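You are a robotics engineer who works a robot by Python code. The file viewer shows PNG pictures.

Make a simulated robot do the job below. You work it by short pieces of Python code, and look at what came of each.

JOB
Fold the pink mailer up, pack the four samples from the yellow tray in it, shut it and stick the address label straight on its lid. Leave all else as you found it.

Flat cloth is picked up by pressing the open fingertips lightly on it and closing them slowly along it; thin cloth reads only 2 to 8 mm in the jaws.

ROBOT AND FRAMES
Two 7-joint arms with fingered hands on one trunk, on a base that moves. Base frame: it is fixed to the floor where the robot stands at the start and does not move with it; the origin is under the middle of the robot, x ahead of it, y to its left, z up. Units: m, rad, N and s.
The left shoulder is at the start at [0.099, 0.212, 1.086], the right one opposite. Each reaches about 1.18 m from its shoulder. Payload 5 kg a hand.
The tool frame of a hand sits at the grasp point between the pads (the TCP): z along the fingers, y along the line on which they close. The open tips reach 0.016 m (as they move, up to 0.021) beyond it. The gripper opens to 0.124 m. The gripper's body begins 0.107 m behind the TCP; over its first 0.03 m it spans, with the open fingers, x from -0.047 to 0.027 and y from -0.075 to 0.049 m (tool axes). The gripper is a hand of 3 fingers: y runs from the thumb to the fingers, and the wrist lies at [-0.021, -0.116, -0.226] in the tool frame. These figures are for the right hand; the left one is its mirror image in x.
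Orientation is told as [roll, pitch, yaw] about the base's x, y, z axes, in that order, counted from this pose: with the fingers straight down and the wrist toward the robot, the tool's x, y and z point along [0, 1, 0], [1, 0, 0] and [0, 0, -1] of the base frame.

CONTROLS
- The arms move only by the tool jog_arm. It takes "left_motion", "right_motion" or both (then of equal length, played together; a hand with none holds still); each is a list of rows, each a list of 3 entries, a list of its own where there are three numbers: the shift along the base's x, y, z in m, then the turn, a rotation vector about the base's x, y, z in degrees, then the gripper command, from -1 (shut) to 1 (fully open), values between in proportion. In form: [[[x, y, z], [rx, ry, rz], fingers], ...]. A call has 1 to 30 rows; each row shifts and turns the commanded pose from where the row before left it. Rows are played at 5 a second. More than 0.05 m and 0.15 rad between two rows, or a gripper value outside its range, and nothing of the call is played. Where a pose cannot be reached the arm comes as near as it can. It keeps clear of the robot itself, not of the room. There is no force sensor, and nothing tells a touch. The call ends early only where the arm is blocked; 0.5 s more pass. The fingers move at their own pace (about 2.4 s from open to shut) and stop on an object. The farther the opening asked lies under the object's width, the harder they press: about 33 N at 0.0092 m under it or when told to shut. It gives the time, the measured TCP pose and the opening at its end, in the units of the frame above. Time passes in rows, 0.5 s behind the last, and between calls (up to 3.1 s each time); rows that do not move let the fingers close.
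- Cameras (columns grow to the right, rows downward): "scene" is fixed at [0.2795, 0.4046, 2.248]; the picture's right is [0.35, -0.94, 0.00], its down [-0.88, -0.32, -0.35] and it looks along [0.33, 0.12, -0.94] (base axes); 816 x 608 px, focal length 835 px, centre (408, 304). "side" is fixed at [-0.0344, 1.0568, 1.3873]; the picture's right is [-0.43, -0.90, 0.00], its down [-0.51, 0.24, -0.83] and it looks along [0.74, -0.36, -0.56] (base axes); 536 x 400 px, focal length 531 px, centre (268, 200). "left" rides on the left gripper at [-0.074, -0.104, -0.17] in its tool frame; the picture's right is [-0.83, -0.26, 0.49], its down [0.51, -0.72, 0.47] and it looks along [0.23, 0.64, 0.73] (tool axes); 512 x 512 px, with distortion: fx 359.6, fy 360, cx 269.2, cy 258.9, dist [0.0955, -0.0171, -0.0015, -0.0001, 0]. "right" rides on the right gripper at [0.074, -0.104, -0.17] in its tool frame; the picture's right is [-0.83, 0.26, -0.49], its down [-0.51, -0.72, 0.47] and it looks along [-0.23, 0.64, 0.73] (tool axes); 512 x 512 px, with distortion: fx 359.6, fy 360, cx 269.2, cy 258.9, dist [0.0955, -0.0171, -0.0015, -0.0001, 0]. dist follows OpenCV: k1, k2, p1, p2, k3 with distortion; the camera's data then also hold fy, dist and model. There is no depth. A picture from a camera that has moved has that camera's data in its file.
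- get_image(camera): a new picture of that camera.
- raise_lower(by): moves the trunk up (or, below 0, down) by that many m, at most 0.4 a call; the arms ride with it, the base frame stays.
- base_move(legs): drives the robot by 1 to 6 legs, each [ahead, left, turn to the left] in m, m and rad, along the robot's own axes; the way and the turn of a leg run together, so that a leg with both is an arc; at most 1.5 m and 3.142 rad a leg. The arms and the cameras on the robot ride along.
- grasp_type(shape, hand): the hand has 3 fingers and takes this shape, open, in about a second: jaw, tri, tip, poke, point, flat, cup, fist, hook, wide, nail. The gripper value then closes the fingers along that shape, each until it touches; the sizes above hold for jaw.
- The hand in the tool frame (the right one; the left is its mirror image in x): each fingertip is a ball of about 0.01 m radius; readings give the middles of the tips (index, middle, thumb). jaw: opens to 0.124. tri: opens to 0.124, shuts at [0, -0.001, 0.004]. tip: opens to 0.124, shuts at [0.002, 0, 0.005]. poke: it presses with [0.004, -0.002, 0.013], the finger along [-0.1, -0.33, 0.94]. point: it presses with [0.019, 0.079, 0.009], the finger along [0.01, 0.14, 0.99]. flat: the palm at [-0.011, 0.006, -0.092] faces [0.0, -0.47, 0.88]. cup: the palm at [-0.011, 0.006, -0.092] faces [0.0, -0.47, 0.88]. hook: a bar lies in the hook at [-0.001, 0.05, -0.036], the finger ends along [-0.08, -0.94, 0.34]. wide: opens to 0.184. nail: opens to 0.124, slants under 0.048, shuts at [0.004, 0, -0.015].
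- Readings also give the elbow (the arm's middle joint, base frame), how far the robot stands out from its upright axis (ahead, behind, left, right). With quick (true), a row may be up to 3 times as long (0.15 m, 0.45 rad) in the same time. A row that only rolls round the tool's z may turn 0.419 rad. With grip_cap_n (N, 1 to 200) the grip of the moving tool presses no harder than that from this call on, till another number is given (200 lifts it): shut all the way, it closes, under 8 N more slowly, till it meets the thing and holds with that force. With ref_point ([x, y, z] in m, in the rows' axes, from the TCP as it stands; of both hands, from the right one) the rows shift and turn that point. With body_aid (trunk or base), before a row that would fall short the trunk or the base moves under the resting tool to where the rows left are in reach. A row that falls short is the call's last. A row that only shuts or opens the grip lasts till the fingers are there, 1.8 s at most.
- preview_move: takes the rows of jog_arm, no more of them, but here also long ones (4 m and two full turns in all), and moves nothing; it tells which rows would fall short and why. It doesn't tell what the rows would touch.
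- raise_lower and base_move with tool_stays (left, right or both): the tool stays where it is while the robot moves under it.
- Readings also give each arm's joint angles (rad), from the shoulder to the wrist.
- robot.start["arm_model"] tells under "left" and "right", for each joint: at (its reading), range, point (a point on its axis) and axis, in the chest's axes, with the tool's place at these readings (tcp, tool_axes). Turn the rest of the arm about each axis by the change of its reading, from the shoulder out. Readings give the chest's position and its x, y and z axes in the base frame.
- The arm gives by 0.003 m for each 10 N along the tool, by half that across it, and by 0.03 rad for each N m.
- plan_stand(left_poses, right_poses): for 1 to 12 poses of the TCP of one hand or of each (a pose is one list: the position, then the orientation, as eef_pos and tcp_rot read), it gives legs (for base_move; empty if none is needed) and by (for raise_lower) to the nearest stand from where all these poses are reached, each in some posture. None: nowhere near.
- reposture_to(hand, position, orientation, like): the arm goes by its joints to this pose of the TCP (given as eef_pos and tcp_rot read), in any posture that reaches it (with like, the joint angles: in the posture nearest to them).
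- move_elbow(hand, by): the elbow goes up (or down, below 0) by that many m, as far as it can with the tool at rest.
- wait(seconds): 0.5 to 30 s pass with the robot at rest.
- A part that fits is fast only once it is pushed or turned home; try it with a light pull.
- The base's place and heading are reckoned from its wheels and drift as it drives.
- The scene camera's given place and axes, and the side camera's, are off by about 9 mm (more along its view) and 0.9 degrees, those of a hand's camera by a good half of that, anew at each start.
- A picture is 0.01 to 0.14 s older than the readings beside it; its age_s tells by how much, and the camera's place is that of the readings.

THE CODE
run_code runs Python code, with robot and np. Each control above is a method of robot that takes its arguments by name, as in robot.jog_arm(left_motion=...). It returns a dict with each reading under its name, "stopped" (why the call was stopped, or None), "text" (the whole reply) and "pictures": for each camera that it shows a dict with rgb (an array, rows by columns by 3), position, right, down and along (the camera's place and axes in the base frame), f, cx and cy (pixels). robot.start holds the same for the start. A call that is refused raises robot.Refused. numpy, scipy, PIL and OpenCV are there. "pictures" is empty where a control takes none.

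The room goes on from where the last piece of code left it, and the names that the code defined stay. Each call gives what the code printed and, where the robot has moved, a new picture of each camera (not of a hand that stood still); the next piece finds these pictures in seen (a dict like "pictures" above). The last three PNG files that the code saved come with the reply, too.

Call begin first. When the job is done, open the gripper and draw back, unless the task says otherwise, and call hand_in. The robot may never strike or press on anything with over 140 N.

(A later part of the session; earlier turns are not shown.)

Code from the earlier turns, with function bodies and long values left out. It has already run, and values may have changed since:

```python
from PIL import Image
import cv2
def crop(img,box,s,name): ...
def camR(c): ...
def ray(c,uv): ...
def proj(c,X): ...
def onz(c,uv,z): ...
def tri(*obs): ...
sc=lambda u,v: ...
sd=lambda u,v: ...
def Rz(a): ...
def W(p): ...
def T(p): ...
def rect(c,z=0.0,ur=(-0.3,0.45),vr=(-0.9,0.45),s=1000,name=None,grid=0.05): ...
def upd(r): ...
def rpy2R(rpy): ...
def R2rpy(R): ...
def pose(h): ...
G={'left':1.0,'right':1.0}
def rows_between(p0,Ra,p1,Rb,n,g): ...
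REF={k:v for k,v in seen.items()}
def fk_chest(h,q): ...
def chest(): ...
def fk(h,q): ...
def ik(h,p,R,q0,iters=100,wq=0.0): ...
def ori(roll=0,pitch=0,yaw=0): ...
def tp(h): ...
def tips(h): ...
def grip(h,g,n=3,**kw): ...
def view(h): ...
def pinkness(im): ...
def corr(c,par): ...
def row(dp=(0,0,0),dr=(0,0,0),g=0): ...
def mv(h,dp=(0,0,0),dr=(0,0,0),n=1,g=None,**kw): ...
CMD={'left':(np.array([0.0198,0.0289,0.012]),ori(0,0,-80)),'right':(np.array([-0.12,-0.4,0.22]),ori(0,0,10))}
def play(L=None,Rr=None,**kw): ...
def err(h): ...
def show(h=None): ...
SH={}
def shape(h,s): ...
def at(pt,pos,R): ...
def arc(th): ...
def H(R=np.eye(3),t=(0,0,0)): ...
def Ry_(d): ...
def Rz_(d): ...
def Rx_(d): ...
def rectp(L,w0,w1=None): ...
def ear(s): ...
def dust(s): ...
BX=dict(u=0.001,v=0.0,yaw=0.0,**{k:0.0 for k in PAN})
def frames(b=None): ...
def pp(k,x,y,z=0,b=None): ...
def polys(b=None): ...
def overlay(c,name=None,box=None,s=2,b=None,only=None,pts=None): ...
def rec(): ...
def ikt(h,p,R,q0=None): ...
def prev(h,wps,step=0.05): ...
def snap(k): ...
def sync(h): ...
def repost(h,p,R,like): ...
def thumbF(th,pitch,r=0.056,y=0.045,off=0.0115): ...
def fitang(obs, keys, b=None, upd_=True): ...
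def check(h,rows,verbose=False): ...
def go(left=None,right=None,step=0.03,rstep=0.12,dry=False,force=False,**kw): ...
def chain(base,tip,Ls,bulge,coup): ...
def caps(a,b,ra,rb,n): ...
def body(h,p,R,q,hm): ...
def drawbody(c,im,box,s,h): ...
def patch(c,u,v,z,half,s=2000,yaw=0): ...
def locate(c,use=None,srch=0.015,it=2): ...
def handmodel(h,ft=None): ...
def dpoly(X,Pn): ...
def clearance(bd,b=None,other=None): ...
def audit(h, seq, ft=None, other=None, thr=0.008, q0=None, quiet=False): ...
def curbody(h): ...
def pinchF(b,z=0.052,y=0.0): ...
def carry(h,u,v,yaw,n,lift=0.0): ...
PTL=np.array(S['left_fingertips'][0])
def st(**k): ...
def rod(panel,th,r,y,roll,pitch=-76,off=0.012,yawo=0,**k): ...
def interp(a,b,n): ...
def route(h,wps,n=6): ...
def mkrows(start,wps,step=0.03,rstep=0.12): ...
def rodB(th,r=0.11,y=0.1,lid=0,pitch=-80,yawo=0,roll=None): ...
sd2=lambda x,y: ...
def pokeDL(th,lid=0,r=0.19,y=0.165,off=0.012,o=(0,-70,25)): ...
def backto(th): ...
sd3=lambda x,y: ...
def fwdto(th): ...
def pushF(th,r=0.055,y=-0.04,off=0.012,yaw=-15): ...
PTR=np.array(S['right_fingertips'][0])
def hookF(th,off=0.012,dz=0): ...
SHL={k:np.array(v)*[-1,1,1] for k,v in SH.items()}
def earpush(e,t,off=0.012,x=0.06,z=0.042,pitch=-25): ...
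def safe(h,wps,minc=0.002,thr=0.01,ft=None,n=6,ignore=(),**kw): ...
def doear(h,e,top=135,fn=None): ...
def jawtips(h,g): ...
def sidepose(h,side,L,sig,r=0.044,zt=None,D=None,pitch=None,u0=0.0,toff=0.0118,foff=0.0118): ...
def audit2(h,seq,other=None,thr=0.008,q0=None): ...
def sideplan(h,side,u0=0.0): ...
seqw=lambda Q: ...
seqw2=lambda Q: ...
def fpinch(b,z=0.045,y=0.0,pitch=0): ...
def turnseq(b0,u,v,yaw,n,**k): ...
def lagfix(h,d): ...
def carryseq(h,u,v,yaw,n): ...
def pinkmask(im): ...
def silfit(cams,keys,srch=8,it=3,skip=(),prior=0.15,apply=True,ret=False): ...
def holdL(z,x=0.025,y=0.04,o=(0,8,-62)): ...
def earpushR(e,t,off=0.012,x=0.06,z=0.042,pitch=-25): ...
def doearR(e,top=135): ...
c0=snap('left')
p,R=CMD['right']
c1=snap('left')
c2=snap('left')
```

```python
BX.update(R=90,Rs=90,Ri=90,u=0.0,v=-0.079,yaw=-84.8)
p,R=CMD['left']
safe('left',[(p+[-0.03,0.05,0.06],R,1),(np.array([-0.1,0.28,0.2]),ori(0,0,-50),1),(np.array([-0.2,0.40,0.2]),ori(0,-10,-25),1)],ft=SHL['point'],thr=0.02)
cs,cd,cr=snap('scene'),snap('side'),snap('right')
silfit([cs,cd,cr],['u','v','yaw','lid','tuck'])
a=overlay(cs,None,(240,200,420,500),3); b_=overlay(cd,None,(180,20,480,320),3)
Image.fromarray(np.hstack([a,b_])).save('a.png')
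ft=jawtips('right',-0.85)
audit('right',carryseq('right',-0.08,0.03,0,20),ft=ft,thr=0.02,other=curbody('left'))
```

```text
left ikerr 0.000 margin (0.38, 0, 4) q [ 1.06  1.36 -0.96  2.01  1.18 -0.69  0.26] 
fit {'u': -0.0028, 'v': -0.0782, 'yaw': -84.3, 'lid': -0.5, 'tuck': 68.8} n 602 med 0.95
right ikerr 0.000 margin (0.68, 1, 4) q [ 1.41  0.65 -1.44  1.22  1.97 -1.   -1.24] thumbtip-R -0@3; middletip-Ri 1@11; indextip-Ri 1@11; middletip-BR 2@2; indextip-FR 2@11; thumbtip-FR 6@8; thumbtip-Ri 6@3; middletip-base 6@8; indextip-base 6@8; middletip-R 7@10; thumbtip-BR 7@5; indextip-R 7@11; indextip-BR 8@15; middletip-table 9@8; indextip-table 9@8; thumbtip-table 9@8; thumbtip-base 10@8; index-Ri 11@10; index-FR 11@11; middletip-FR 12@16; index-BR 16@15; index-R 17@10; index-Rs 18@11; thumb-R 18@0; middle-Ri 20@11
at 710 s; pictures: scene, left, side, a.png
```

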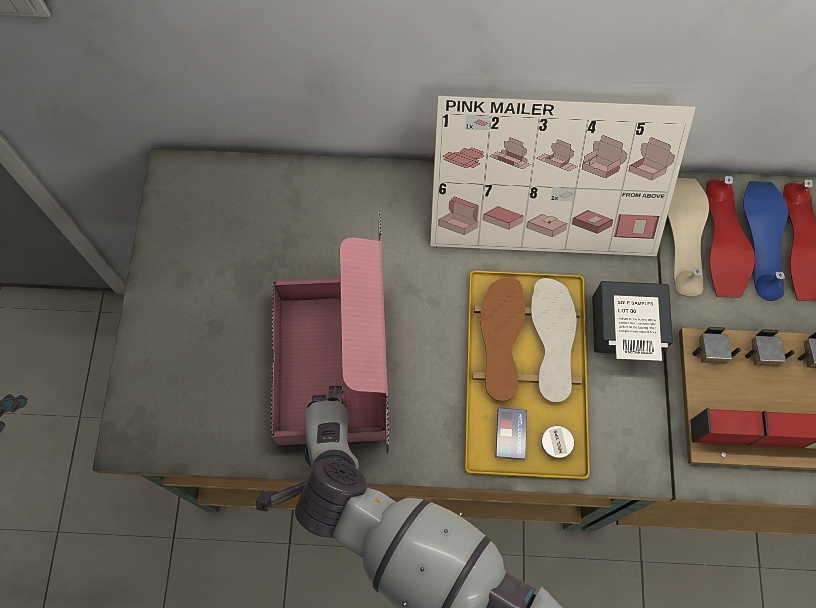

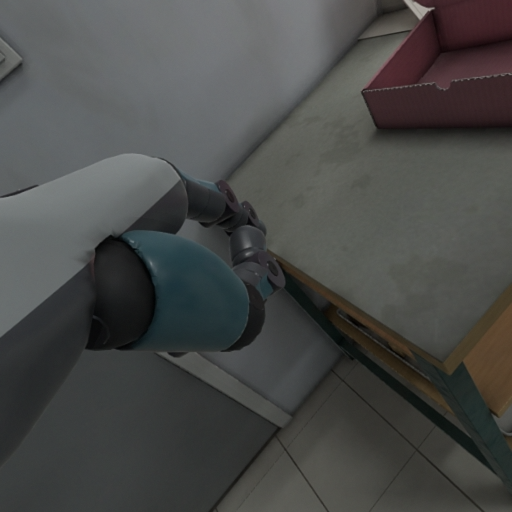

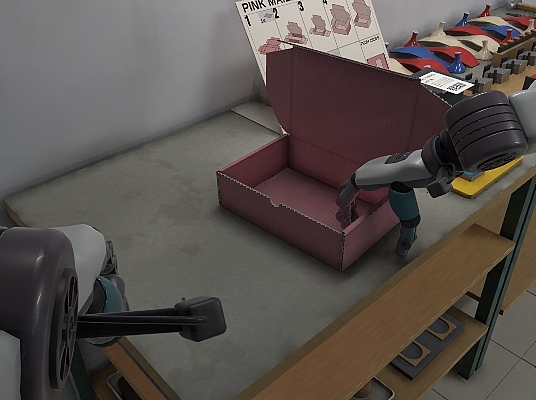

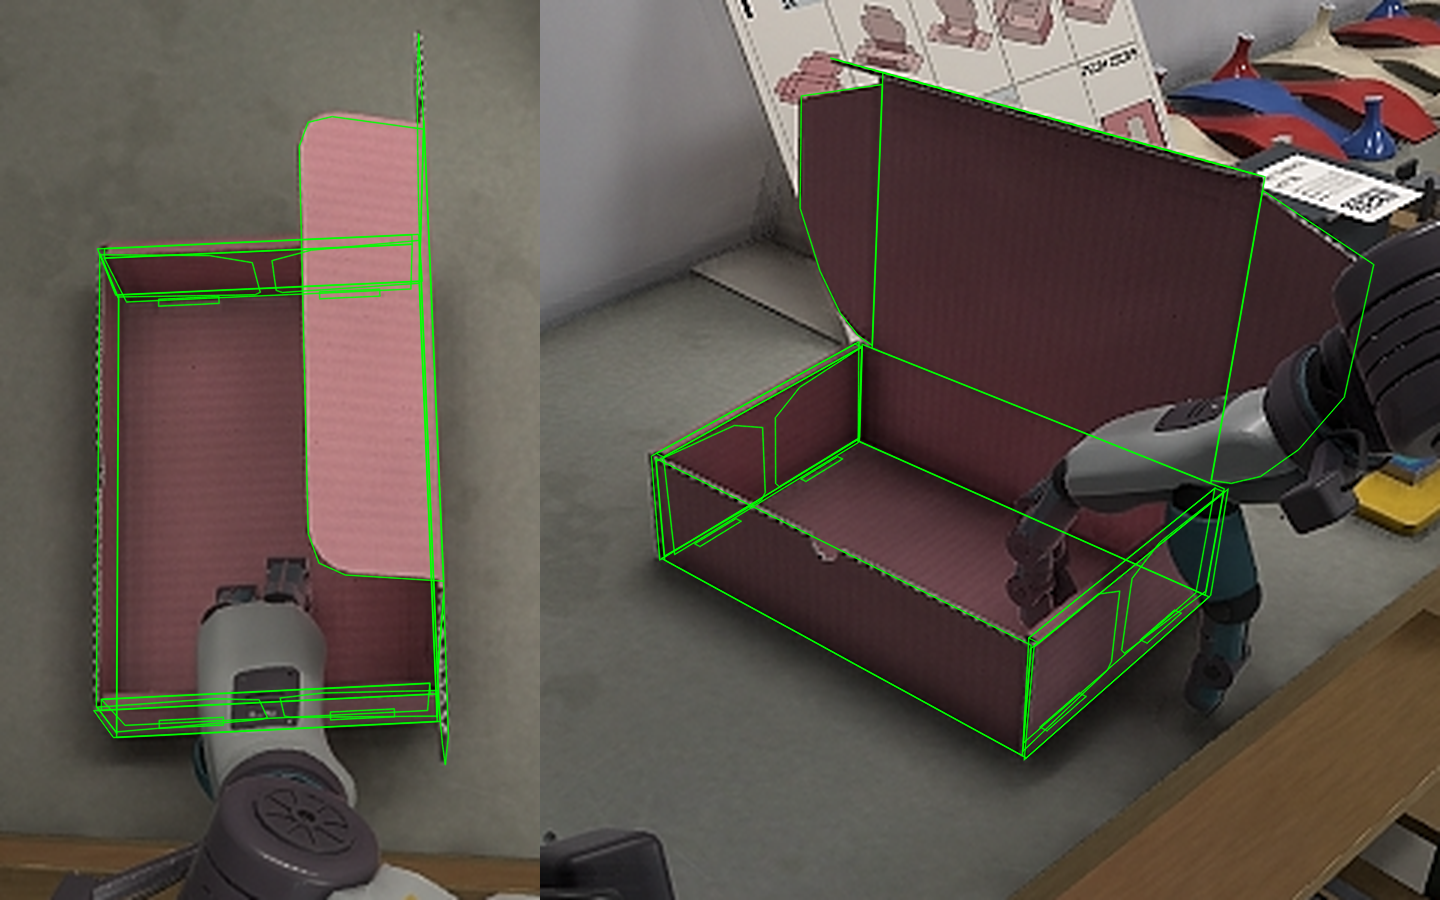

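```python
def lidaxes(h,b=None):
    F=frames(b)['lid']; up=F[:3,0]; back=-F[:3,2]; s=1 if h=='right' else -1
    inb=F[:3,1]*s; o=F[:3,3]+F[:3,1]*(-0.124*s); return o,up,back,inb
def flapori(h,yaw,tilt=0,b=None):
    o,up,back,inb=lidaxes(h,b); a=np.radians(yaw)
    z=np.cos(a)*back+np.sin(a)*inb; y=np.sin(a)*back-np.cos(a)*inb; R=np.c_[np.cross(y,z),y,z]
    return R@Ry_(-tilt if h=='right' else tilt)
def gD(D): return float(np.clip((D/2-0.01)/0.031-1,-1,1))
def ph1(h,th,hc=0.116,ta=0.0135,fo=0.0115,b0=None,tilt=0):
    b=dict(b0 or BX); b['DR' if h=='right' else 'DL']=max(th,0); o,up,back,inb=lidaxes(h,b); t=np.radians(th)
    d=np.interp(th,[0,40,100],[0.056,0.052,0.042])
    Fq=d*np.array([-np.sin(t),-np.cos(t)])+fo*np.array([np.cos(t),-np.sin(t)])
    Tb=np.interp(th,[0,50,100],[0.025,0.035,0.085]); Tq=np.array([-ta,Tb]); D=np.linalg.norm(Fq-Tq); y=(Fq-Tq)/D
    yaw=np.degrees(np.arctan2(y[0],-y[1])); R=flapori(h,yaw,tilt,b)
    f=o+up*hc+back*Fq[0]+inb*Fq[1]
    return at([0,D/2,0.0045],f,R),R,b,gD(D),yaw
def ph2(h,th,hc=0.116,yaw=85,to=0.0135,b0=None,tilt=0,ua=-0.042):
    b=dict(b0 or BX); b['DR' if h=='right' else 'DL']=th; o,up,back,inb=lidaxes(h,b); t=np.radians(th)
    d=(-ua+to*np.cos(t))/np.sin(t); Tq=d*np.array([-np.sin(t),-np.cos(t)])+to*np.array([np.cos(t),-np.sin(t)])
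    D=(0.0118-ua)/np.sin(np.radians(yaw)); R=flapori(h,yaw,tilt,b)
    return at([0,-D/2,0.004],o+up*hc+back*Tq[0]+inb*Tq[1],R),R,b,gD(D),d
b0=st(u=-0.08,v=0.03,yaw=0,B=88.3,lid=0)
for tilt in (0,20):
    print('tilt',tilt,flapori('right',0,tilt,b0).round(2)[:,2],flapori('left',0,tilt,b0).round(2)[:,2]); q=None
    for th in (-10,0,20,40,60,80,100):
        s=ph1('right',th,b0=b0,tilt=tilt); print(th,s[0].round(3),round(s[3],2),round(s[4]),end=' ')
        q,_,_,_=audit('right',[s[:3]],ft=jawtips('right',s[3]),thr=0.006,q0=q)
    for th in (55,70,90,110,135):
        s=ph2('right',th,b0=b0,tilt=tilt); print(th,s[0].round(3),round(s[3],2),round(s[4],3),end=' ')
        q,_,_,_=audit('right',[s[:3]],ft=jawtips('right',s[3]),thr=0.006,q0=q)
```

```text
tilt 0 [ 1.    0.   -0.03] [ 1.    0.   -0.03]
-10 [ 0.016 -0.11   0.19 ] 0.06 24 right ikerr 0.000 margin (0.23, 0, 7) q [ 0.62  0.32 -0.53  1.67 -0.84 -0.83  2.78] index-DR -3@0; indextip-DR 2@0; thumbtip-lid 4@0; middle-DR 5@0; middletip-DR 5@0
0 [ 0.012 -0.111  0.19 ] 0.04 17 right ikerr 0.000 margin (0.22, 0, 7) q [ 0.62  0.26 -0.52  1.66 -0.93 -0.94  2.78] indextip-DR -8@0; middletip-DR -5@0; index-DR -3@0; middle-DR 2@0; thumbtip-lid 4@0
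20 [ 0.002 -0.107  0.19 ] 0.03 4 right ikerr 0.000 margin (0.2, 0, 7) q [ 0.63  0.13 -0.51  1.6  -1.12 -1.15  2.8 ] indextip-DR -7@0; middletip-DR -4@0; index-DR -4@0; middle-DR 1@0; thumbtip-lid 4@0
40 [-0.007 -0.1    0.191] -0.02 -8 right ikerr 0.000 margin (0.16, 0, 7) q [ 0.66  0.02 -0.5   1.5  -1.27 -1.33  2.84] indextip-DR -6@0; index-DR -4@0; middletip-DR -3@0; middle-DR 2@0; thumbtip-lid 4@0
60 [-0.012 -0.087  0.191] 0.01 -16 right ikerr 0.000 margin (0.13, 0, 7) q [ 0.7  -0.06 -0.5   1.4  -1.37 -1.47  2.87] index-DR -5@0; indextip-DR -4@0; middletip-DR -0@0; middle-DR 2@0; thumbtip-lid 4@0
80 [-0.016 -0.07   0.191] 0.11 -19 right ikerr 0.000 margin (0.11, 0, 7) q [ 0.73 -0.11 -0.51  1.34 -1.41 -1.53  2.89] index-DR -2@0; indextip-DR -1@0; middletip-DR 0@0; thumbtip-lid 4@0
100 [-0.016 -0.052  0.191] 0.19 -19 right ikerr 0.000 margin (0.1, 0, 7) q [ 0.73 -0.13 -0.52  1.32 -1.42 -1.54  2.9 ] indextip-DR 0@0; middletip-DR 0@0; thumbtip-lid 4@0; index-DR 4@0
55 [ 0.001 -0.146  0.19 ] -0.45 0.061 right ikerr 0.000 margin (0.16, 0, 7) q [ 0.98  0.77 -0.92  1.29 -0.27  0.48  2.84] thumbtip-DR 3@0
70 [ 0.001 -0.13   0.19 ] -0.45 0.05 right ikerr 0.000 margin (0.16, 0, 7) q [ 0.99  0.76 -0.92  1.31 -0.27  0.45  2.84] thumbtip-DR 3@0
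90 [ 0.001 -0.114  0.19 ] -0.45 0.042 right ikerr 0.000 margin (0.16, 0, 7) q [ 0.99  0.75 -0.93  1.32 -0.28  0.43  2.84] thumbtip-DR 3@0
110 [ 0.001 -0.099  0.19 ] -0.45 0.04 right ikerr 0.000 margin (0.16, 0, 7) q [ 0.99  0.73 -0.94  1.33 -0.28  0.4   2.84] middletip-lid 1@0; middletip-DR 1@0; indextip-lid 1@0; indextip-DR 1@0; thumbtip-DR 3@0
135 [ 0.001 -0.077  0.19 ] -0.45 0.046 right ikerr 0.000 margin (0.16, 0, 7) q [ 1.    0.71 -0.95  1.34 -0.29  0.37  2.84] middletip-lid 1@0; indextip-lid 1@0; thumbtip-DR 3@0
tilt 20 [ 0.93  0.   -0.37] [ 0.93  0.   -0.37]
-10 [ 0.017 -0.11   0.191] 0.06 24 right ikerr 0.000 margin (0.49, 0, 7) q [ 0.84  0.51 -0.78  1.76 -0.36 -1.19  2.51] index-DR -2@0; middletip-DR 1@0; thumbtip-lid 3@0; middle-DR 4@0; indextip-DR 5@0
0 [ 0.012 -0.111  0.192] 0.04 17 right ikerr 0.000 margin (0.46, 0, 7) q [ 0.84  0.45 -0.78  1.75 -0.44 -1.31  2.54] middletip-DR -7@0; index-DR -5@0; indextip-DR -5@0; thumbtip-lid 4@0; middle-DR 4@0
20 [ 0.002 -0.107  0.192] 0.03 4 right ikerr 0.000 margin (0.42, 0, 7) q [ 0.85  0.33 -0.78  1.69 -0.59 -1.55  2.59] middletip-DR -7@0; index-DR -6@0; indextip-DR -4@0; middle-DR 3@0; thumbtip-lid 4@0
40 [-0.006 -0.101  0.192] -0.02 -8 right ikerr 0.000 margin (0.28, 0, 6) q [ 0.88  0.22 -0.79  1.59 -0.71 -1.73  2.63] middletip-DR -6@0; index-DR -6@0; indextip-DR -3@0; middle-DR 3@0; thumbtip-lid 4@0
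60 [-0.012 -0.087  0.192] 0.01 -16 right ikerr 0.000 margin (0.15, 0, 6) q [ 0.91  0.14 -0.79  1.5  -0.78 -1.85  2.67] index-DR -5@0; middletip-DR -4@0; indextip-DR -1@0; middle-DR 3@0; thumbtip-lid 4@0
80 [-0.015 -0.07   0.192] 0.11 -19 right ikerr 0.000 margin (0.11, 0, 6) q [ 0.93  0.09 -0.8   1.44 -0.82 -1.9   2.69] middletip-DR -2@0; index-DR -1@0; indextip-DR 1@0; thumbtip-lid 4@0; middle-DR 6@0
100 [-0.016 -0.052  0.192] 0.19 -19 right ikerr 0.000 margin (0.1, 0, 6) q [ 0.94  0.06 -0.81  1.42 -0.82 -1.9   2.7 ] middletip-DR -1@0; indextip-DR 1@0; thumbtip-lid 4@0; index-DR 4@0
55 [ 0.001 -0.146  0.192] -0.45 0.061 right ikerr 0.000 margin (0.66, 0, 3) q [ 1.67  0.9  -1.91  1.41  0.56  0.3   2.26] thumbtip-DR 3@0
70 [ 0.001 -0.13   0.192] -0.45 0.05 right ikerr 0.000 margin (0.68, 0, 3) q [ 1.66  0.88 -1.89  1.43  0.57  0.27  2.24] thumbtip-DR 3@0
90 [ 0.001 -0.114  0.192] -0.45 0.042 right ikerr 0.000 margin (0.71, 0, 3) q [ 1.64  0.87 -1.86  1.44  0.57  0.24  2.23] thumbtip-DR 3@0
110 [ 0.001 -0.099  0.192] -0.45 0.04 right ikerr 0.000 margin (0.73, 0, 3) q [ 1.63  0.86 -1.84  1.45  0.58  0.21  2.21] indextip-lid 1@0; indextip-DR 1@0; middletip-lid 3@0; middletip-DR 3@0; thumbtip-DR 3@0
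135 [ 0.001 -0.077  0.192] -0.45 0.046 right ikerr 0.000 margin (0.77, 0, 3) q [ 1.6   0.84 -1.8   1.46  0.59  0.17  2.19] middletip-lid 0@0; indextip-lid 1@0; thumbtip-DR 3@0
at 710 s; pictures: none, as the robot has not moved
```

```python
BX.update(u=-0.0015)
R=Rz_(BX['yaw']+90)@ori(0,0,0); p=pp('base',0.0,-0.132); p[2]=0.035
go(right=[(p,R,0.0,4)]); grip('right',-1,4,grip_cap_n=25); show('right')
carry('right',-0.03,-0.03,-45,12); carry('right',-0.08,0.03,0,12); upd(robot.wait(seconds=0.5)); show('right')
cs,cd,cr=snap('scene'),snap('side'),snap('right')
silfit([cs,cd],['u','v','yaw'],srch=14); silfit([cs,cd],['u','v','yaw','lid','tuck'])
a=overlay(cs,None,(120,260,420,560),3); b_=overlay(cd,None,(150,30,450,330),3)
Image.fromarray(np.hstack([a,b_])).save('a.png')
```

```text
right [-0.1347 -0.0901  0.0361] rpy [0.1 0.1 5.3] err [-1.8  1.3  1.1] [ 0.1  0.1 -0.4] w 0.0032 jaw q [ 1.22  0.77 -1.33  1.83  0.54 -1.14  1.1 ] elb [-0.5  -0.48  0.31]
right [-0.0819 -0.1023  0.0357] rpy [ 0.1  0.1 89.8] err [-1.9 -0.3  0.7] [-0.1  0.1 -0.2] w 0.0024 jaw q [ 1.4   0.64 -1.39  1.24  1.87 -1.05 -1.17] elb [-0.43 -0.44  0.36]
fit {'u': -0.0751, 'v': 0.0319, 'yaw': -2.8} n 583 med 0.85
fit {'u': -0.0756, 'v': 0.0319, 'yaw': -2.7, 'lid': -1.0, 'tuck': 70.4} n 576 med 0.70
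at 721 s; pictures: scene, right, side, a.png
```

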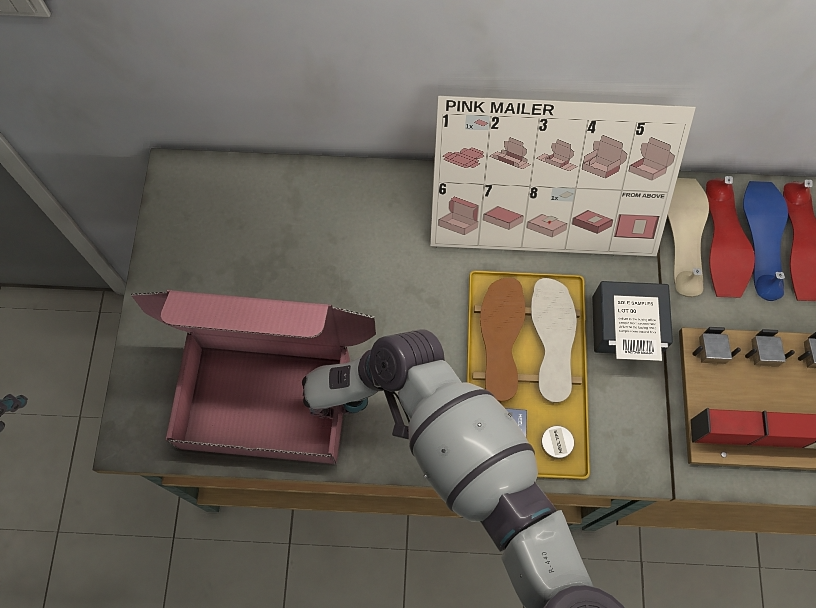

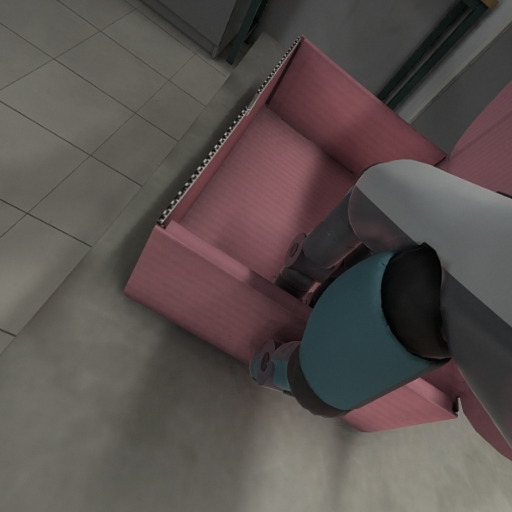

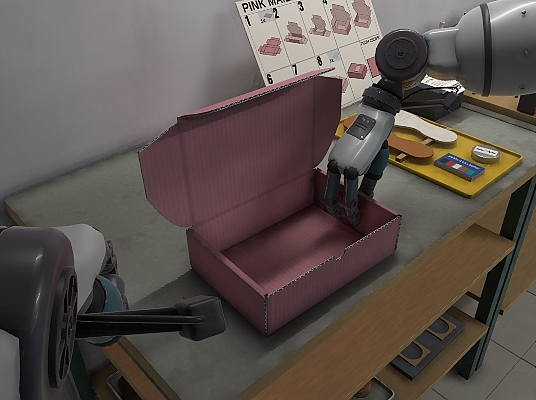

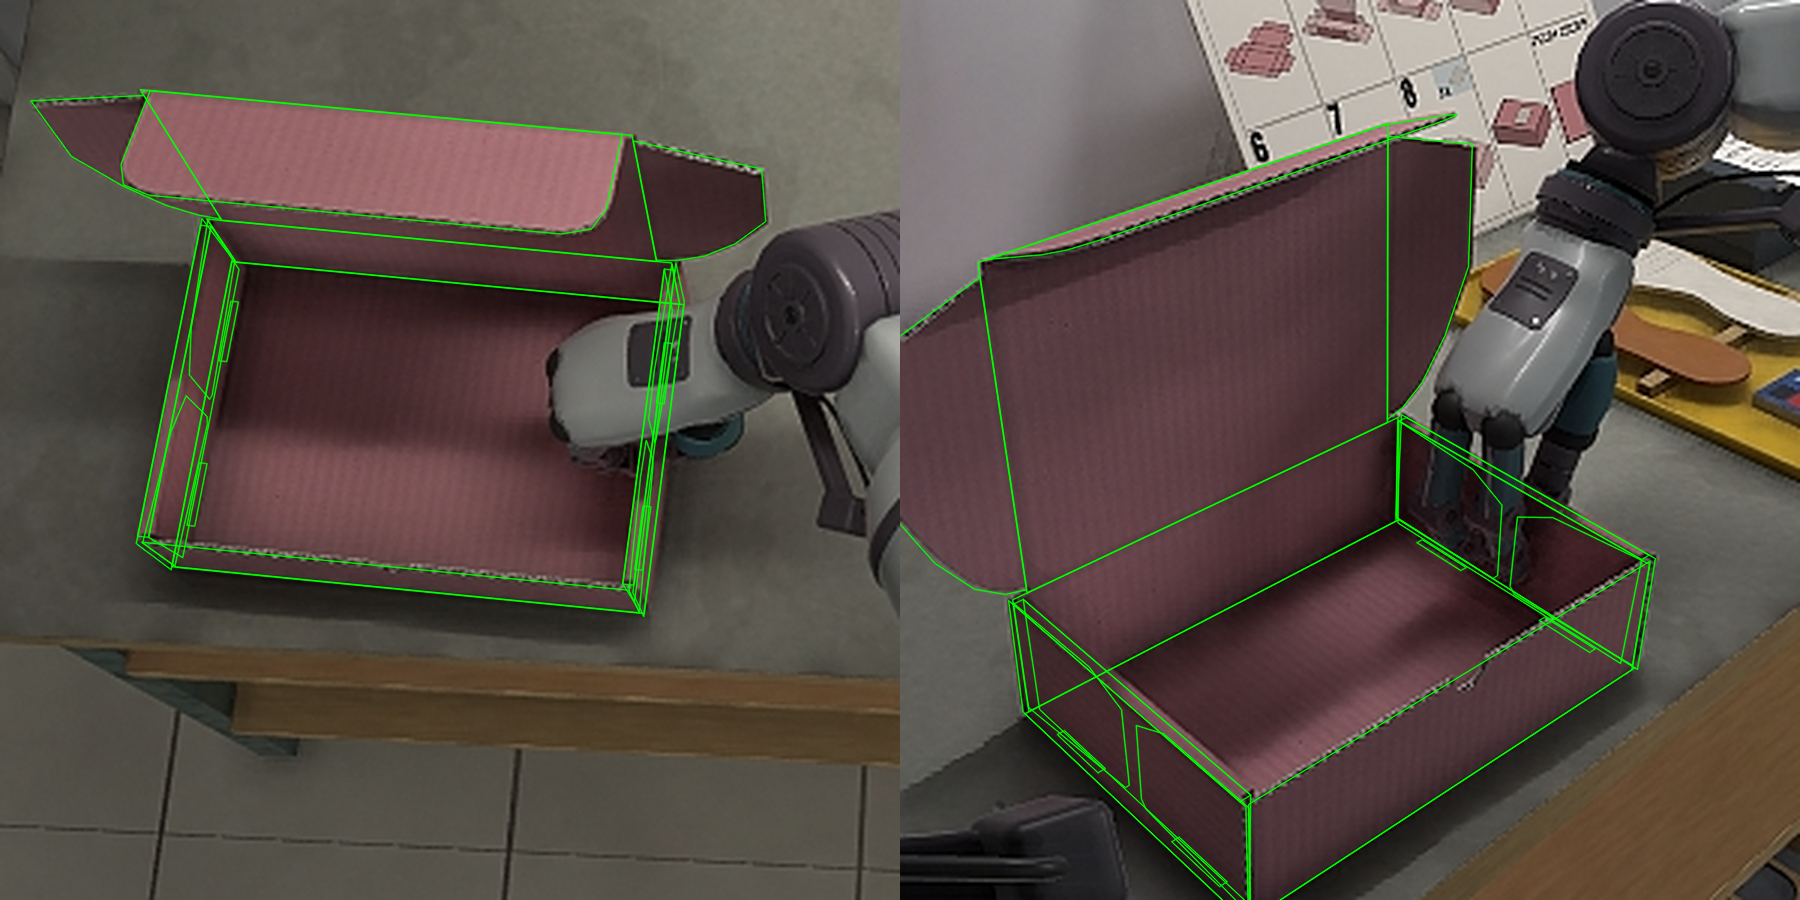

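```python
carry('right',-0.078,0.03,0,3)
grip('right',-0.2,3,grip_cap_n=200)
p,R=CMD['right']
safe('right',[(p+[0,0,0.075],R,-0.2),(p+[-0.03,-0.1,0.12],R,-0.2)],ft=jawtips('right',-0.2),thr=0.015)
cs,cd=snap('scene'),snap('side')
silfit([cs,cd],['u','v','yaw','lid','tuck'])
# camera pose helper: put the hand camera at a point looking at a target
CAMP=np.array([0.074,-0.104,-0.17])
print(CMD['right'][0])
safe('right',[(np.array([-0.05,-0.47,0.2]),ori(0,10,35),1)],thr=0.03)
V1=snap('right'); Image.fromarray(V1['rgb']).resize((1024,1024),Image.LANCZOS).save('a.png')
crop(REF['scene']['rgb'] if isinstance(REF,dict) and 'scene' in REF else cs['rgb'],(425,90,700,260),5,'b.png')
```

```text
right ikerr 0.000 margin (0.77, 11, 6) q [ 1.5   0.85 -1.33  1.39  1.95 -1.24 -1.2 ] 
fit {'u': -0.077, 'v': 0.0292, 'yaw': -0.0, 'lid': -0.9, 'tuck': 68.8} n 608 med 0.77
[-0.106 -0.204  0.155]
right ikerr 0.000 margin (0.81, 0, 6) q [ 1.62  1.05 -1.4   1.23  1.69 -1.09 -0.48]
at 729 s; pictures: scene, right, side, a.png, b.png
```

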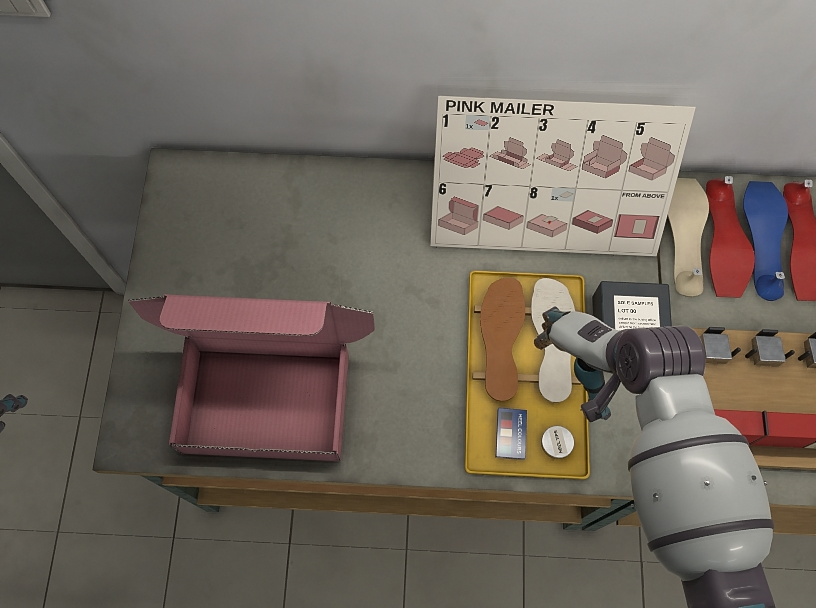

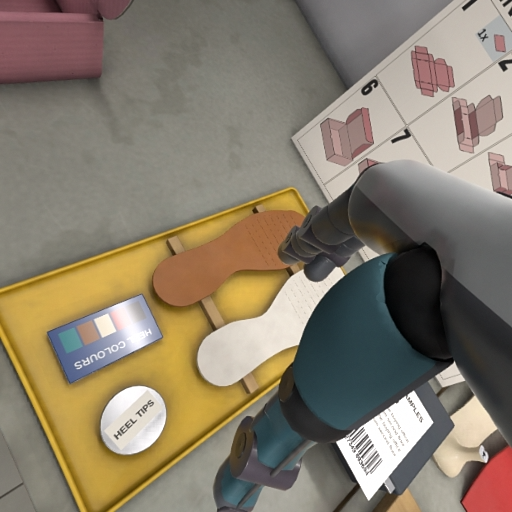

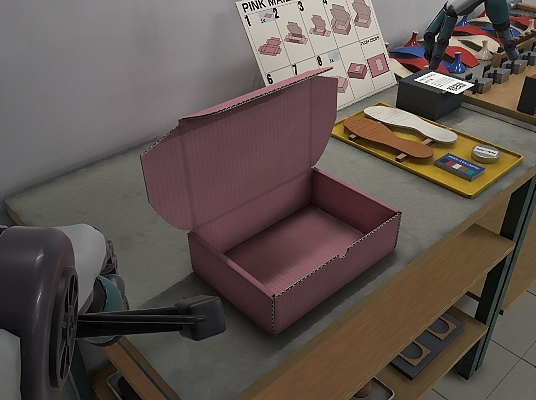

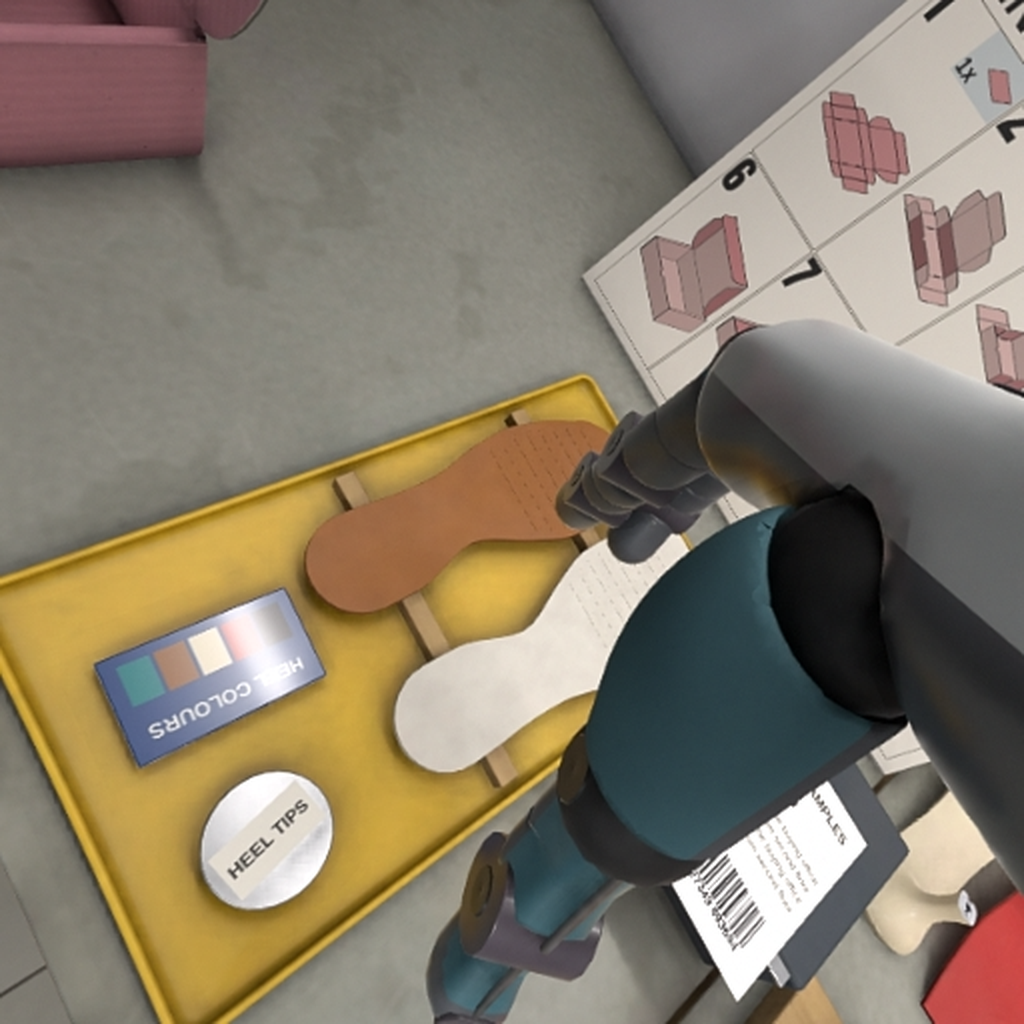

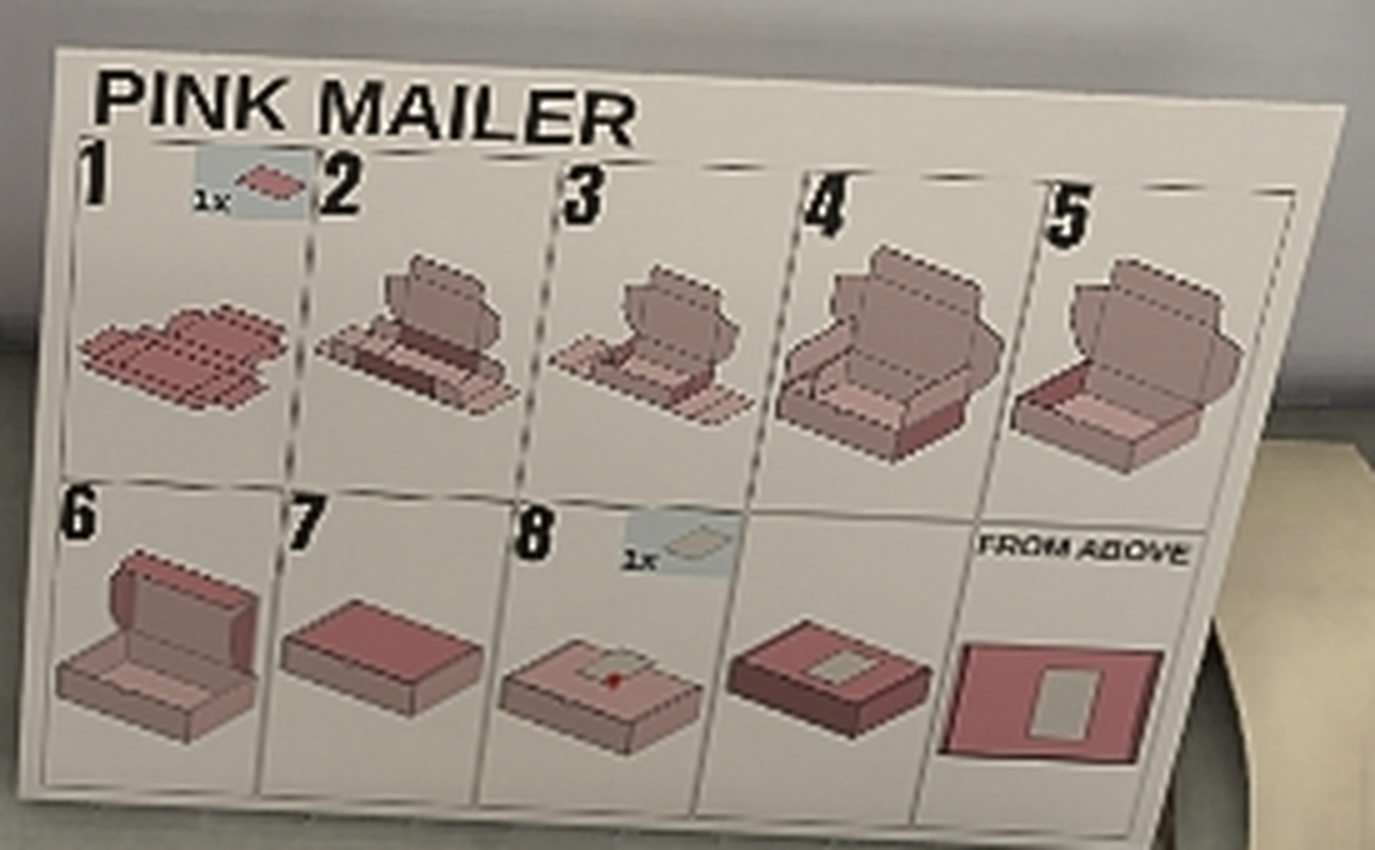

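```python
CAXR=np.c_[[-0.83,0.26,-0.49],[-0.51,-0.72,0.47],[-0.23,0.64,0.73]]
def campose(h,R,target,px,dist):
    # TCP such that target shows at pixel px at the given distance
    m=np.array([1,1,1] if h=='right' else [-1,1,1]); d=np.array([(px[0]-269)/360,(px[1]-259)/360,1.0]); d/=np.linalg.norm(d)
    if h=='left': d[0]=-d[0]
    dt=(CAXR@d)*m; return np.array(target)-R@(CAMP*m+dt*dist)
R=ori(0,-25,0); p=campose('right',R,(-0.07,-0.42,0.02),(130,260),0.30); print(p)
safe('right',[(p+[0,0,0.05],R,1),(p,R,1)],thr=0.03); V2=snap('right')
R=ori(0,-15,0); p=campose('right',R,(0.08,-0.40,0.02),(150,230),0.33); print(p)
safe('right',[(p,R,1)],thr=0.03); V3=snap('right')
Image.fromarray(np.hstack([V2['rgb'],V3['rgb']])).resize((2048,1024),Image.LANCZOS).save('a.png')
```

```text
[-0.1491 -0.5189  0.0798]
right ikerr 0.000 margin (0.71, 5, 4) q [ 0.97  1.42 -1.23  1.75 -0.12 -0.33  1.64] thumbtip-tray 29@11
[-0.0293 -0.5007  0.091 ]
right ikerr 0.000 margin (0.81, 0, 4) q [ 1.44  1.18 -1.55  1.45  0.81 -0.4   0.79] thumbtip-tray 15@1; middletip-printer 23@4
at 733 s; pictures: scene, right, side
```

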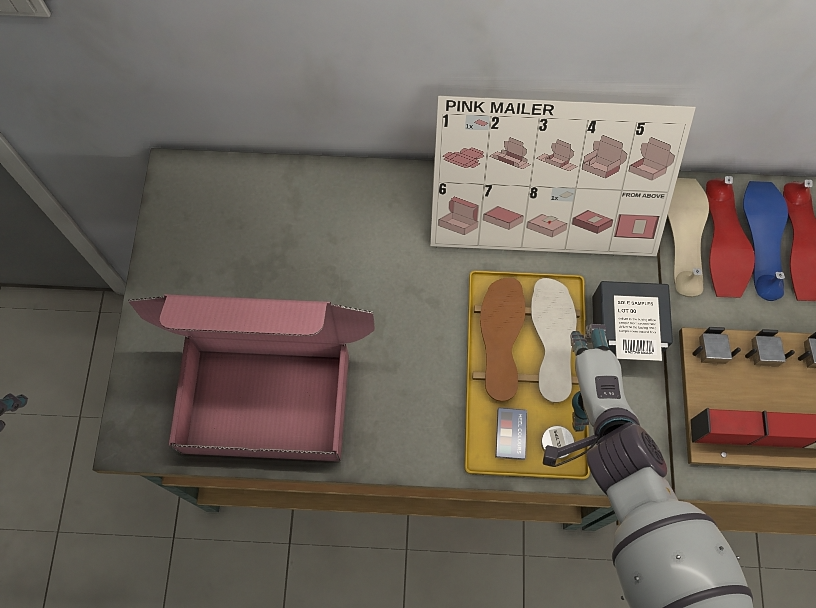

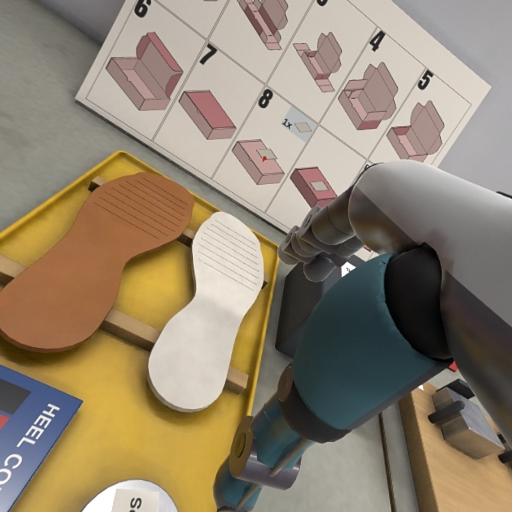

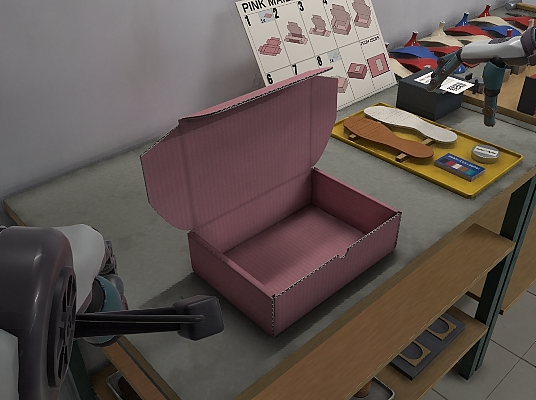

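```python
Image.fromarray(V2['rgb']).resize((1024,1024),Image.LANCZOS).save('a.png')
def feat(im):
    f=im.astype(np.float32)+5; s=f.sum(2,keepdims=True); return np.dstack([f[...,:1]/s,f[...,2:]/s])
def sweep(cams,ur,vr,zs):
    out=[]
    for z in zs:
        ims=[cv2.GaussianBlur(feat(rect(c,z,ur,vr,1000,grid=0)),(0,0),1.0) for c in cams]
        ims=[(i-i.mean((0,1)))/i.std((0,1)) for i in ims]
        out.append(np.mean([(ims[i]*ims[j]).mean() for i in range(len(ims)) for j in range(i)]))
    return zs[int(np.argmax(out))].round(4),round(float(max(out)),3)
zs=np.arange(0,0.045,0.001)
for nm,ur,vr in [('blue',(-0.16,-0.06),(-0.43,-0.35)),('tin',(-0.16,-0.08),(-0.51,-0.44)),('brown heel',(-0.06,0.06),(-0.41,-0.335)),('white heel',(-0.06,0.03),(-0.51,-0.43))]:
    print(nm,sweep([cs,V1],ur,vr,zs),sweep([cs,V2],ur,vr,zs),sweep([V1,V2],ur,vr,zs),sweep([cs,cd],ur,vr,zs))
ims=[rect(c,0.02,(-0.2,0.22),(-0.56,-0.3),2000,grid=0.05) for c in (cs,V1,V2)]
Image.fromarray(np.hstack(ims)).save('b.png')
```

```text
blue (np.float64(0.0), 0.243) (np.float64(0.011), 0.033) (np.float64(0.015), 0.787) (np.float64(0.01), 0.207)
tin (np.float64(0.044), -0.314) (np.float64(0.044), -0.121) (np.float64(0.02), 0.978) (np.float64(0.044), 0.09)
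brown heel (np.float64(0.0), -0.013) (np.float64(0.0), 0.056) (np.float64(0.016), 0.614) (np.float64(0.026), 0.05)
white heel (np.float64(0.044), 0.477) (np.float64(0.037), 0.621) (np.float64(0.017), 0.969) (np.float64(0.019), 0.349)
at 733 s; pictures: a.png, b.png
```

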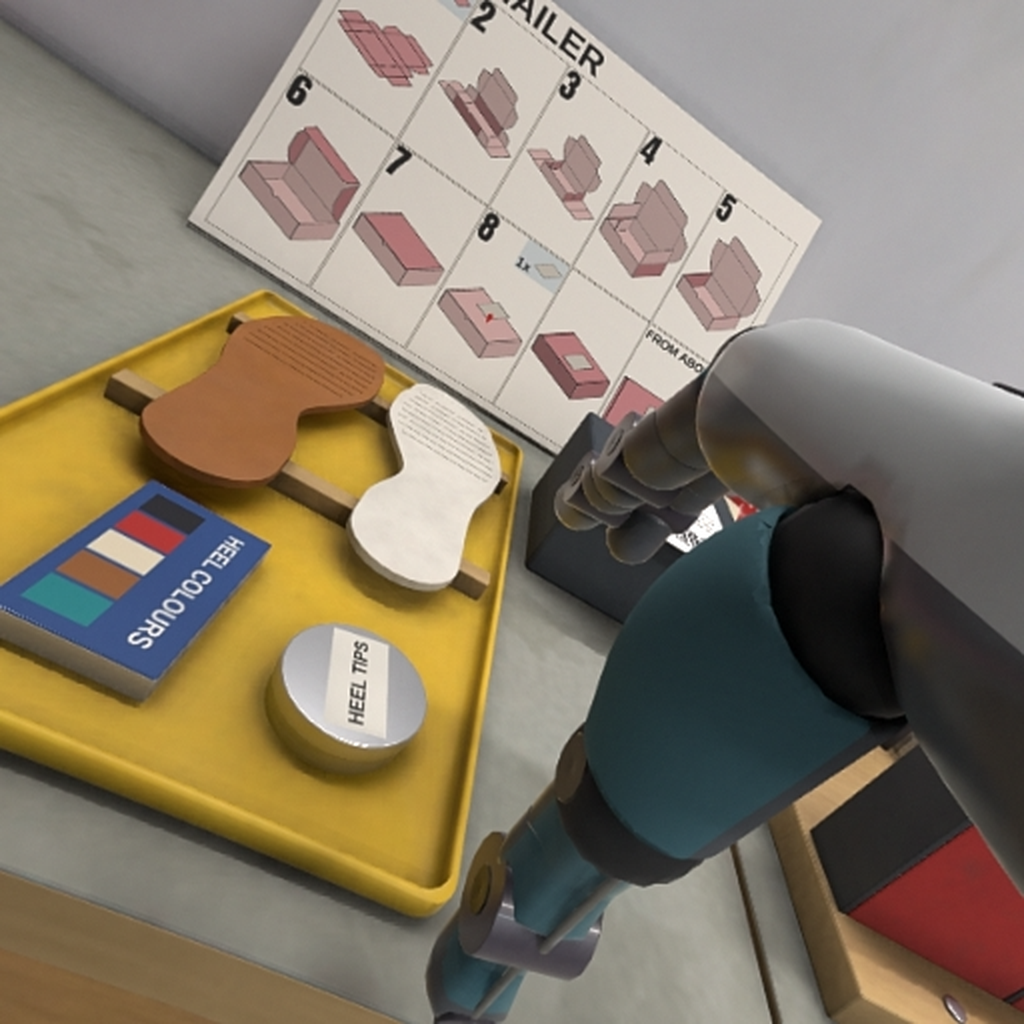

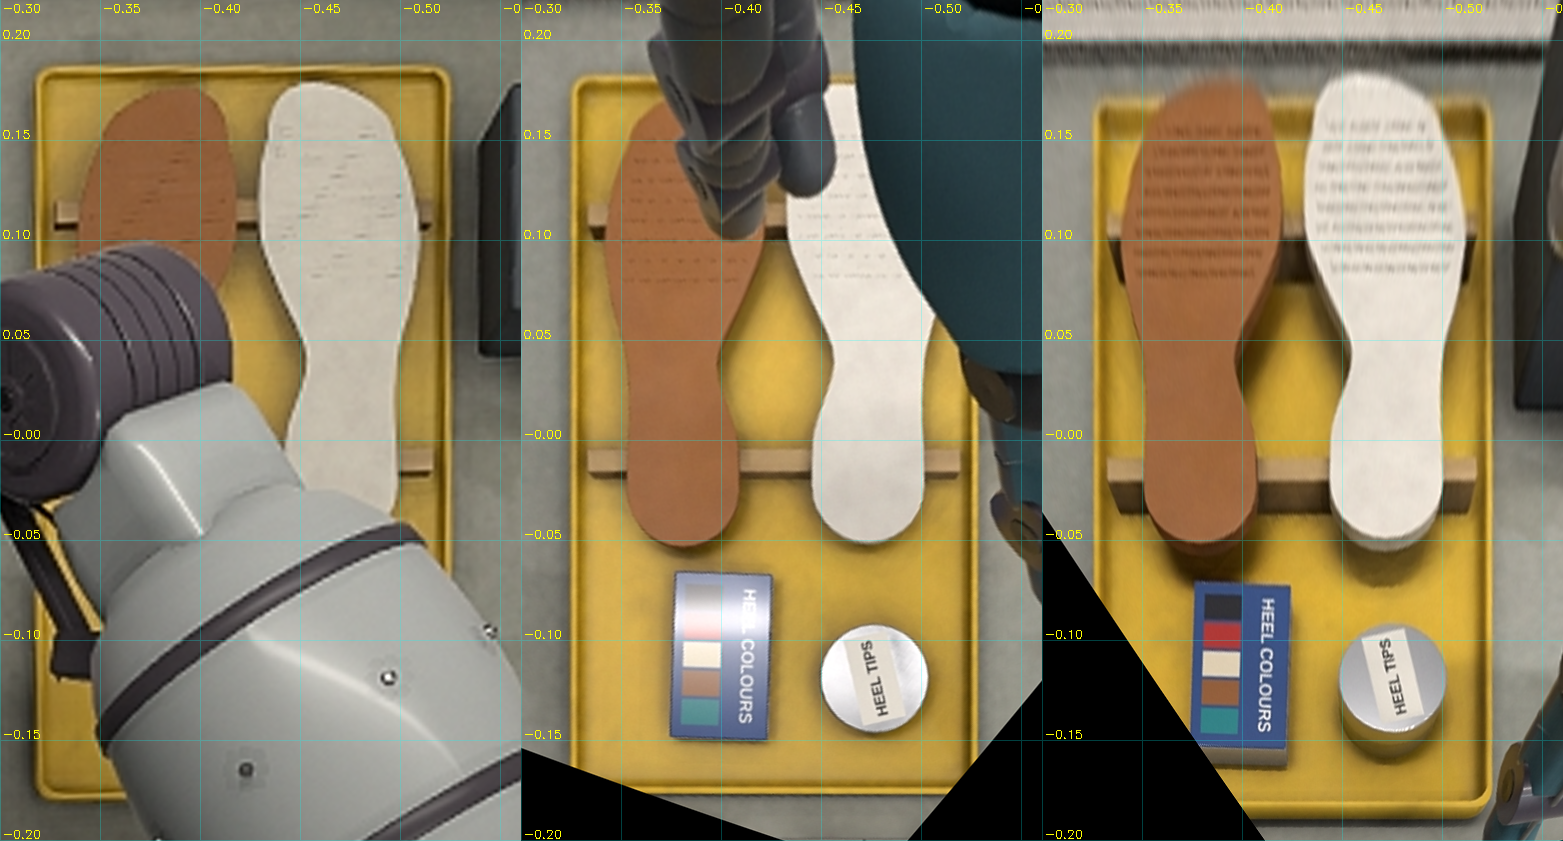

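```python
def hold(h,z,x=-0.01,y=0.02,o=(0,5,-85)):
    s=1 if h=='left' else -1
    R=Rz_(BX['yaw'])@ori(o[0]*s,o[1],o[2]*s); p=pp('base',x,y*s); p[2]=z
    return at(PTL if h=='left' else PTR,p,R),R
def holdbody(h,**k):
    ft=(SHL if h=='left' else SH)['point']
    q,_,_,_=audit(h,route(h,[hold(h,0.12,**k),hold(h,0.0115,**k)]),ft=ft,thr=0.02)
    p,R=hold(h,0.0115,**k); return body(h,p,R,q,handmodel(h,ft))
for k in (dict(),dict(x=0.0,y=0.04,o=(0,5,-75))):
    lb=holdbody('left',**k); q=[0.8,0.45,-0.7,1.7,-0.6,-1.1,2.6]
    for th in (0,40,70,100):
        s=ph1('right',th,tilt=12); q,_,_,_=audit('right',[s[:3]],ft=jawtips('right',s[3]),thr=0.03,q0=q,other=lb)
```

```text
left ikerr 0.000 margin (0.57, 0, 4) q [ 1.28  0.51 -1.18  1.22  1.55 -1.15 -0.98] indextip-base -1@11; thumb-Ls 1@11; thumb-Li 1@11; indextip-table 1@11; wrist-tuck 6@6; thumb-L 6@11; thumb-FL 8@11; palm-tuck 11@5; thumb-BL 17@11; middletip-Li 17@11; middletip-Ls 17@11; middle-Li 18@11; middle-Ls 19@10; middle-BL 19@11
right ikerr 0.000 margin (0.39, 0, 7) q [ 0.76  0.4  -0.7   1.72 -0.59 -1.19  2.61] middletip-DR -7@0; indextip-DR -7@0; index-DR -4@0; middle-DR 3@0; thumbtip-lid 4@0; thumbtip-DR 17@0; thumb-lid 29@0
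right ikerr 0.000 margin (0.32, 0, 7) q [ 0.8   0.16 -0.7   1.56 -0.89 -1.6   2.68] index-DR -5@0; middletip-DR -5@0; indextip-DR -4@0; middle-DR 2@0; thumbtip-lid 4@0; thumb-lid 23@0; thumbtip-DR 25@0
right ikerr 0.000 margin (0.25, 0, 6) q [ 0.85  0.05 -0.71  1.43 -1.   -1.76  2.73] index-DR -4@0; middletip-DR -2@0; indextip-DR -1@0; thumbtip-lid 4@0; middle-DR 4@0; thumb-lid 19@0; wrist-OTHER 35@0
right ikerr 0.000 margin (0.23, 0, 6) q [ 0.87  0.01 -0.72  1.39 -1.02 -1.78  2.74] middletip-DR -0@0; indextip-DR 1@0; thumbtip-lid 4@0; index-DR 4@0; wrist-OTHER 8@0; middle-DR 12@0; thumb-lid 20@0
left ikerr 0.000 margin (0.56, 0, 4) q [ 1.25  0.58 -1.16  1.3   1.48 -1.08 -0.79] thumb-Ls -12@11; thumb-Li -12@11; thumb-L -10@11; middletip-Li -6@11; middletip-Ls -6@11; middle-Li -5@11; middle-BL -4@11; middle-Ls -4@10; thumb-FL -3@11; indextip-base -1@11; middletip-L 0@11; middle-L 1@11; indextip-table 1@11; middletip-BL 3@11; middle-FL 7@11; middletip-FL 14@11; thumb-BL 14@11
right ikerr 0.000 margin (0.39, 0, 7) q [ 0.76  0.4  -0.7   1.72 -0.59 -1.19  2.61] middletip-DR -7@0; indextip-DR -7@0; index-DR -4@0; middle-DR 3@0; thumbtip-lid 4@0; thumbtip-DR 17@0; thumb-lid 29@0
right ikerr 0.000 margin (0.32, 0, 7) q [ 0.8   0.16 -0.7   1.56 -0.89 -1.6   2.68] index-DR -5@0; middletip-DR -5@0; indextip-DR -4@0; middle-DR 2@0; thumbtip-lid 4@0; thumb-lid 23@0; thumbtip-DR 25@0
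right ikerr 0.000 margin (0.25, 0, 6) q [ 0.85  0.05 -0.71  1.43 -1.   -1.76  2.73] index-DR -4@0; middletip-DR -2@0; indextip-DR -1@0; thumbtip-lid 4@0; middle-DR 4@0; thumb-lid 19@0; wrist-OTHER 37@0
right ikerr 0.000 margin (0.23, 0, 6) q [ 0.87  0.01 -0.72  1.39 -1.02 -1.78  2.74] middletip-DR -0@0; indextip-DR 1@0; thumbtip-lid 4@0; index-DR 4@0; wrist-OTHER 10@0; middle-DR 12@0; thumb-lid 20@0
at 733 s; pictures: none, as the robot has not moved
```

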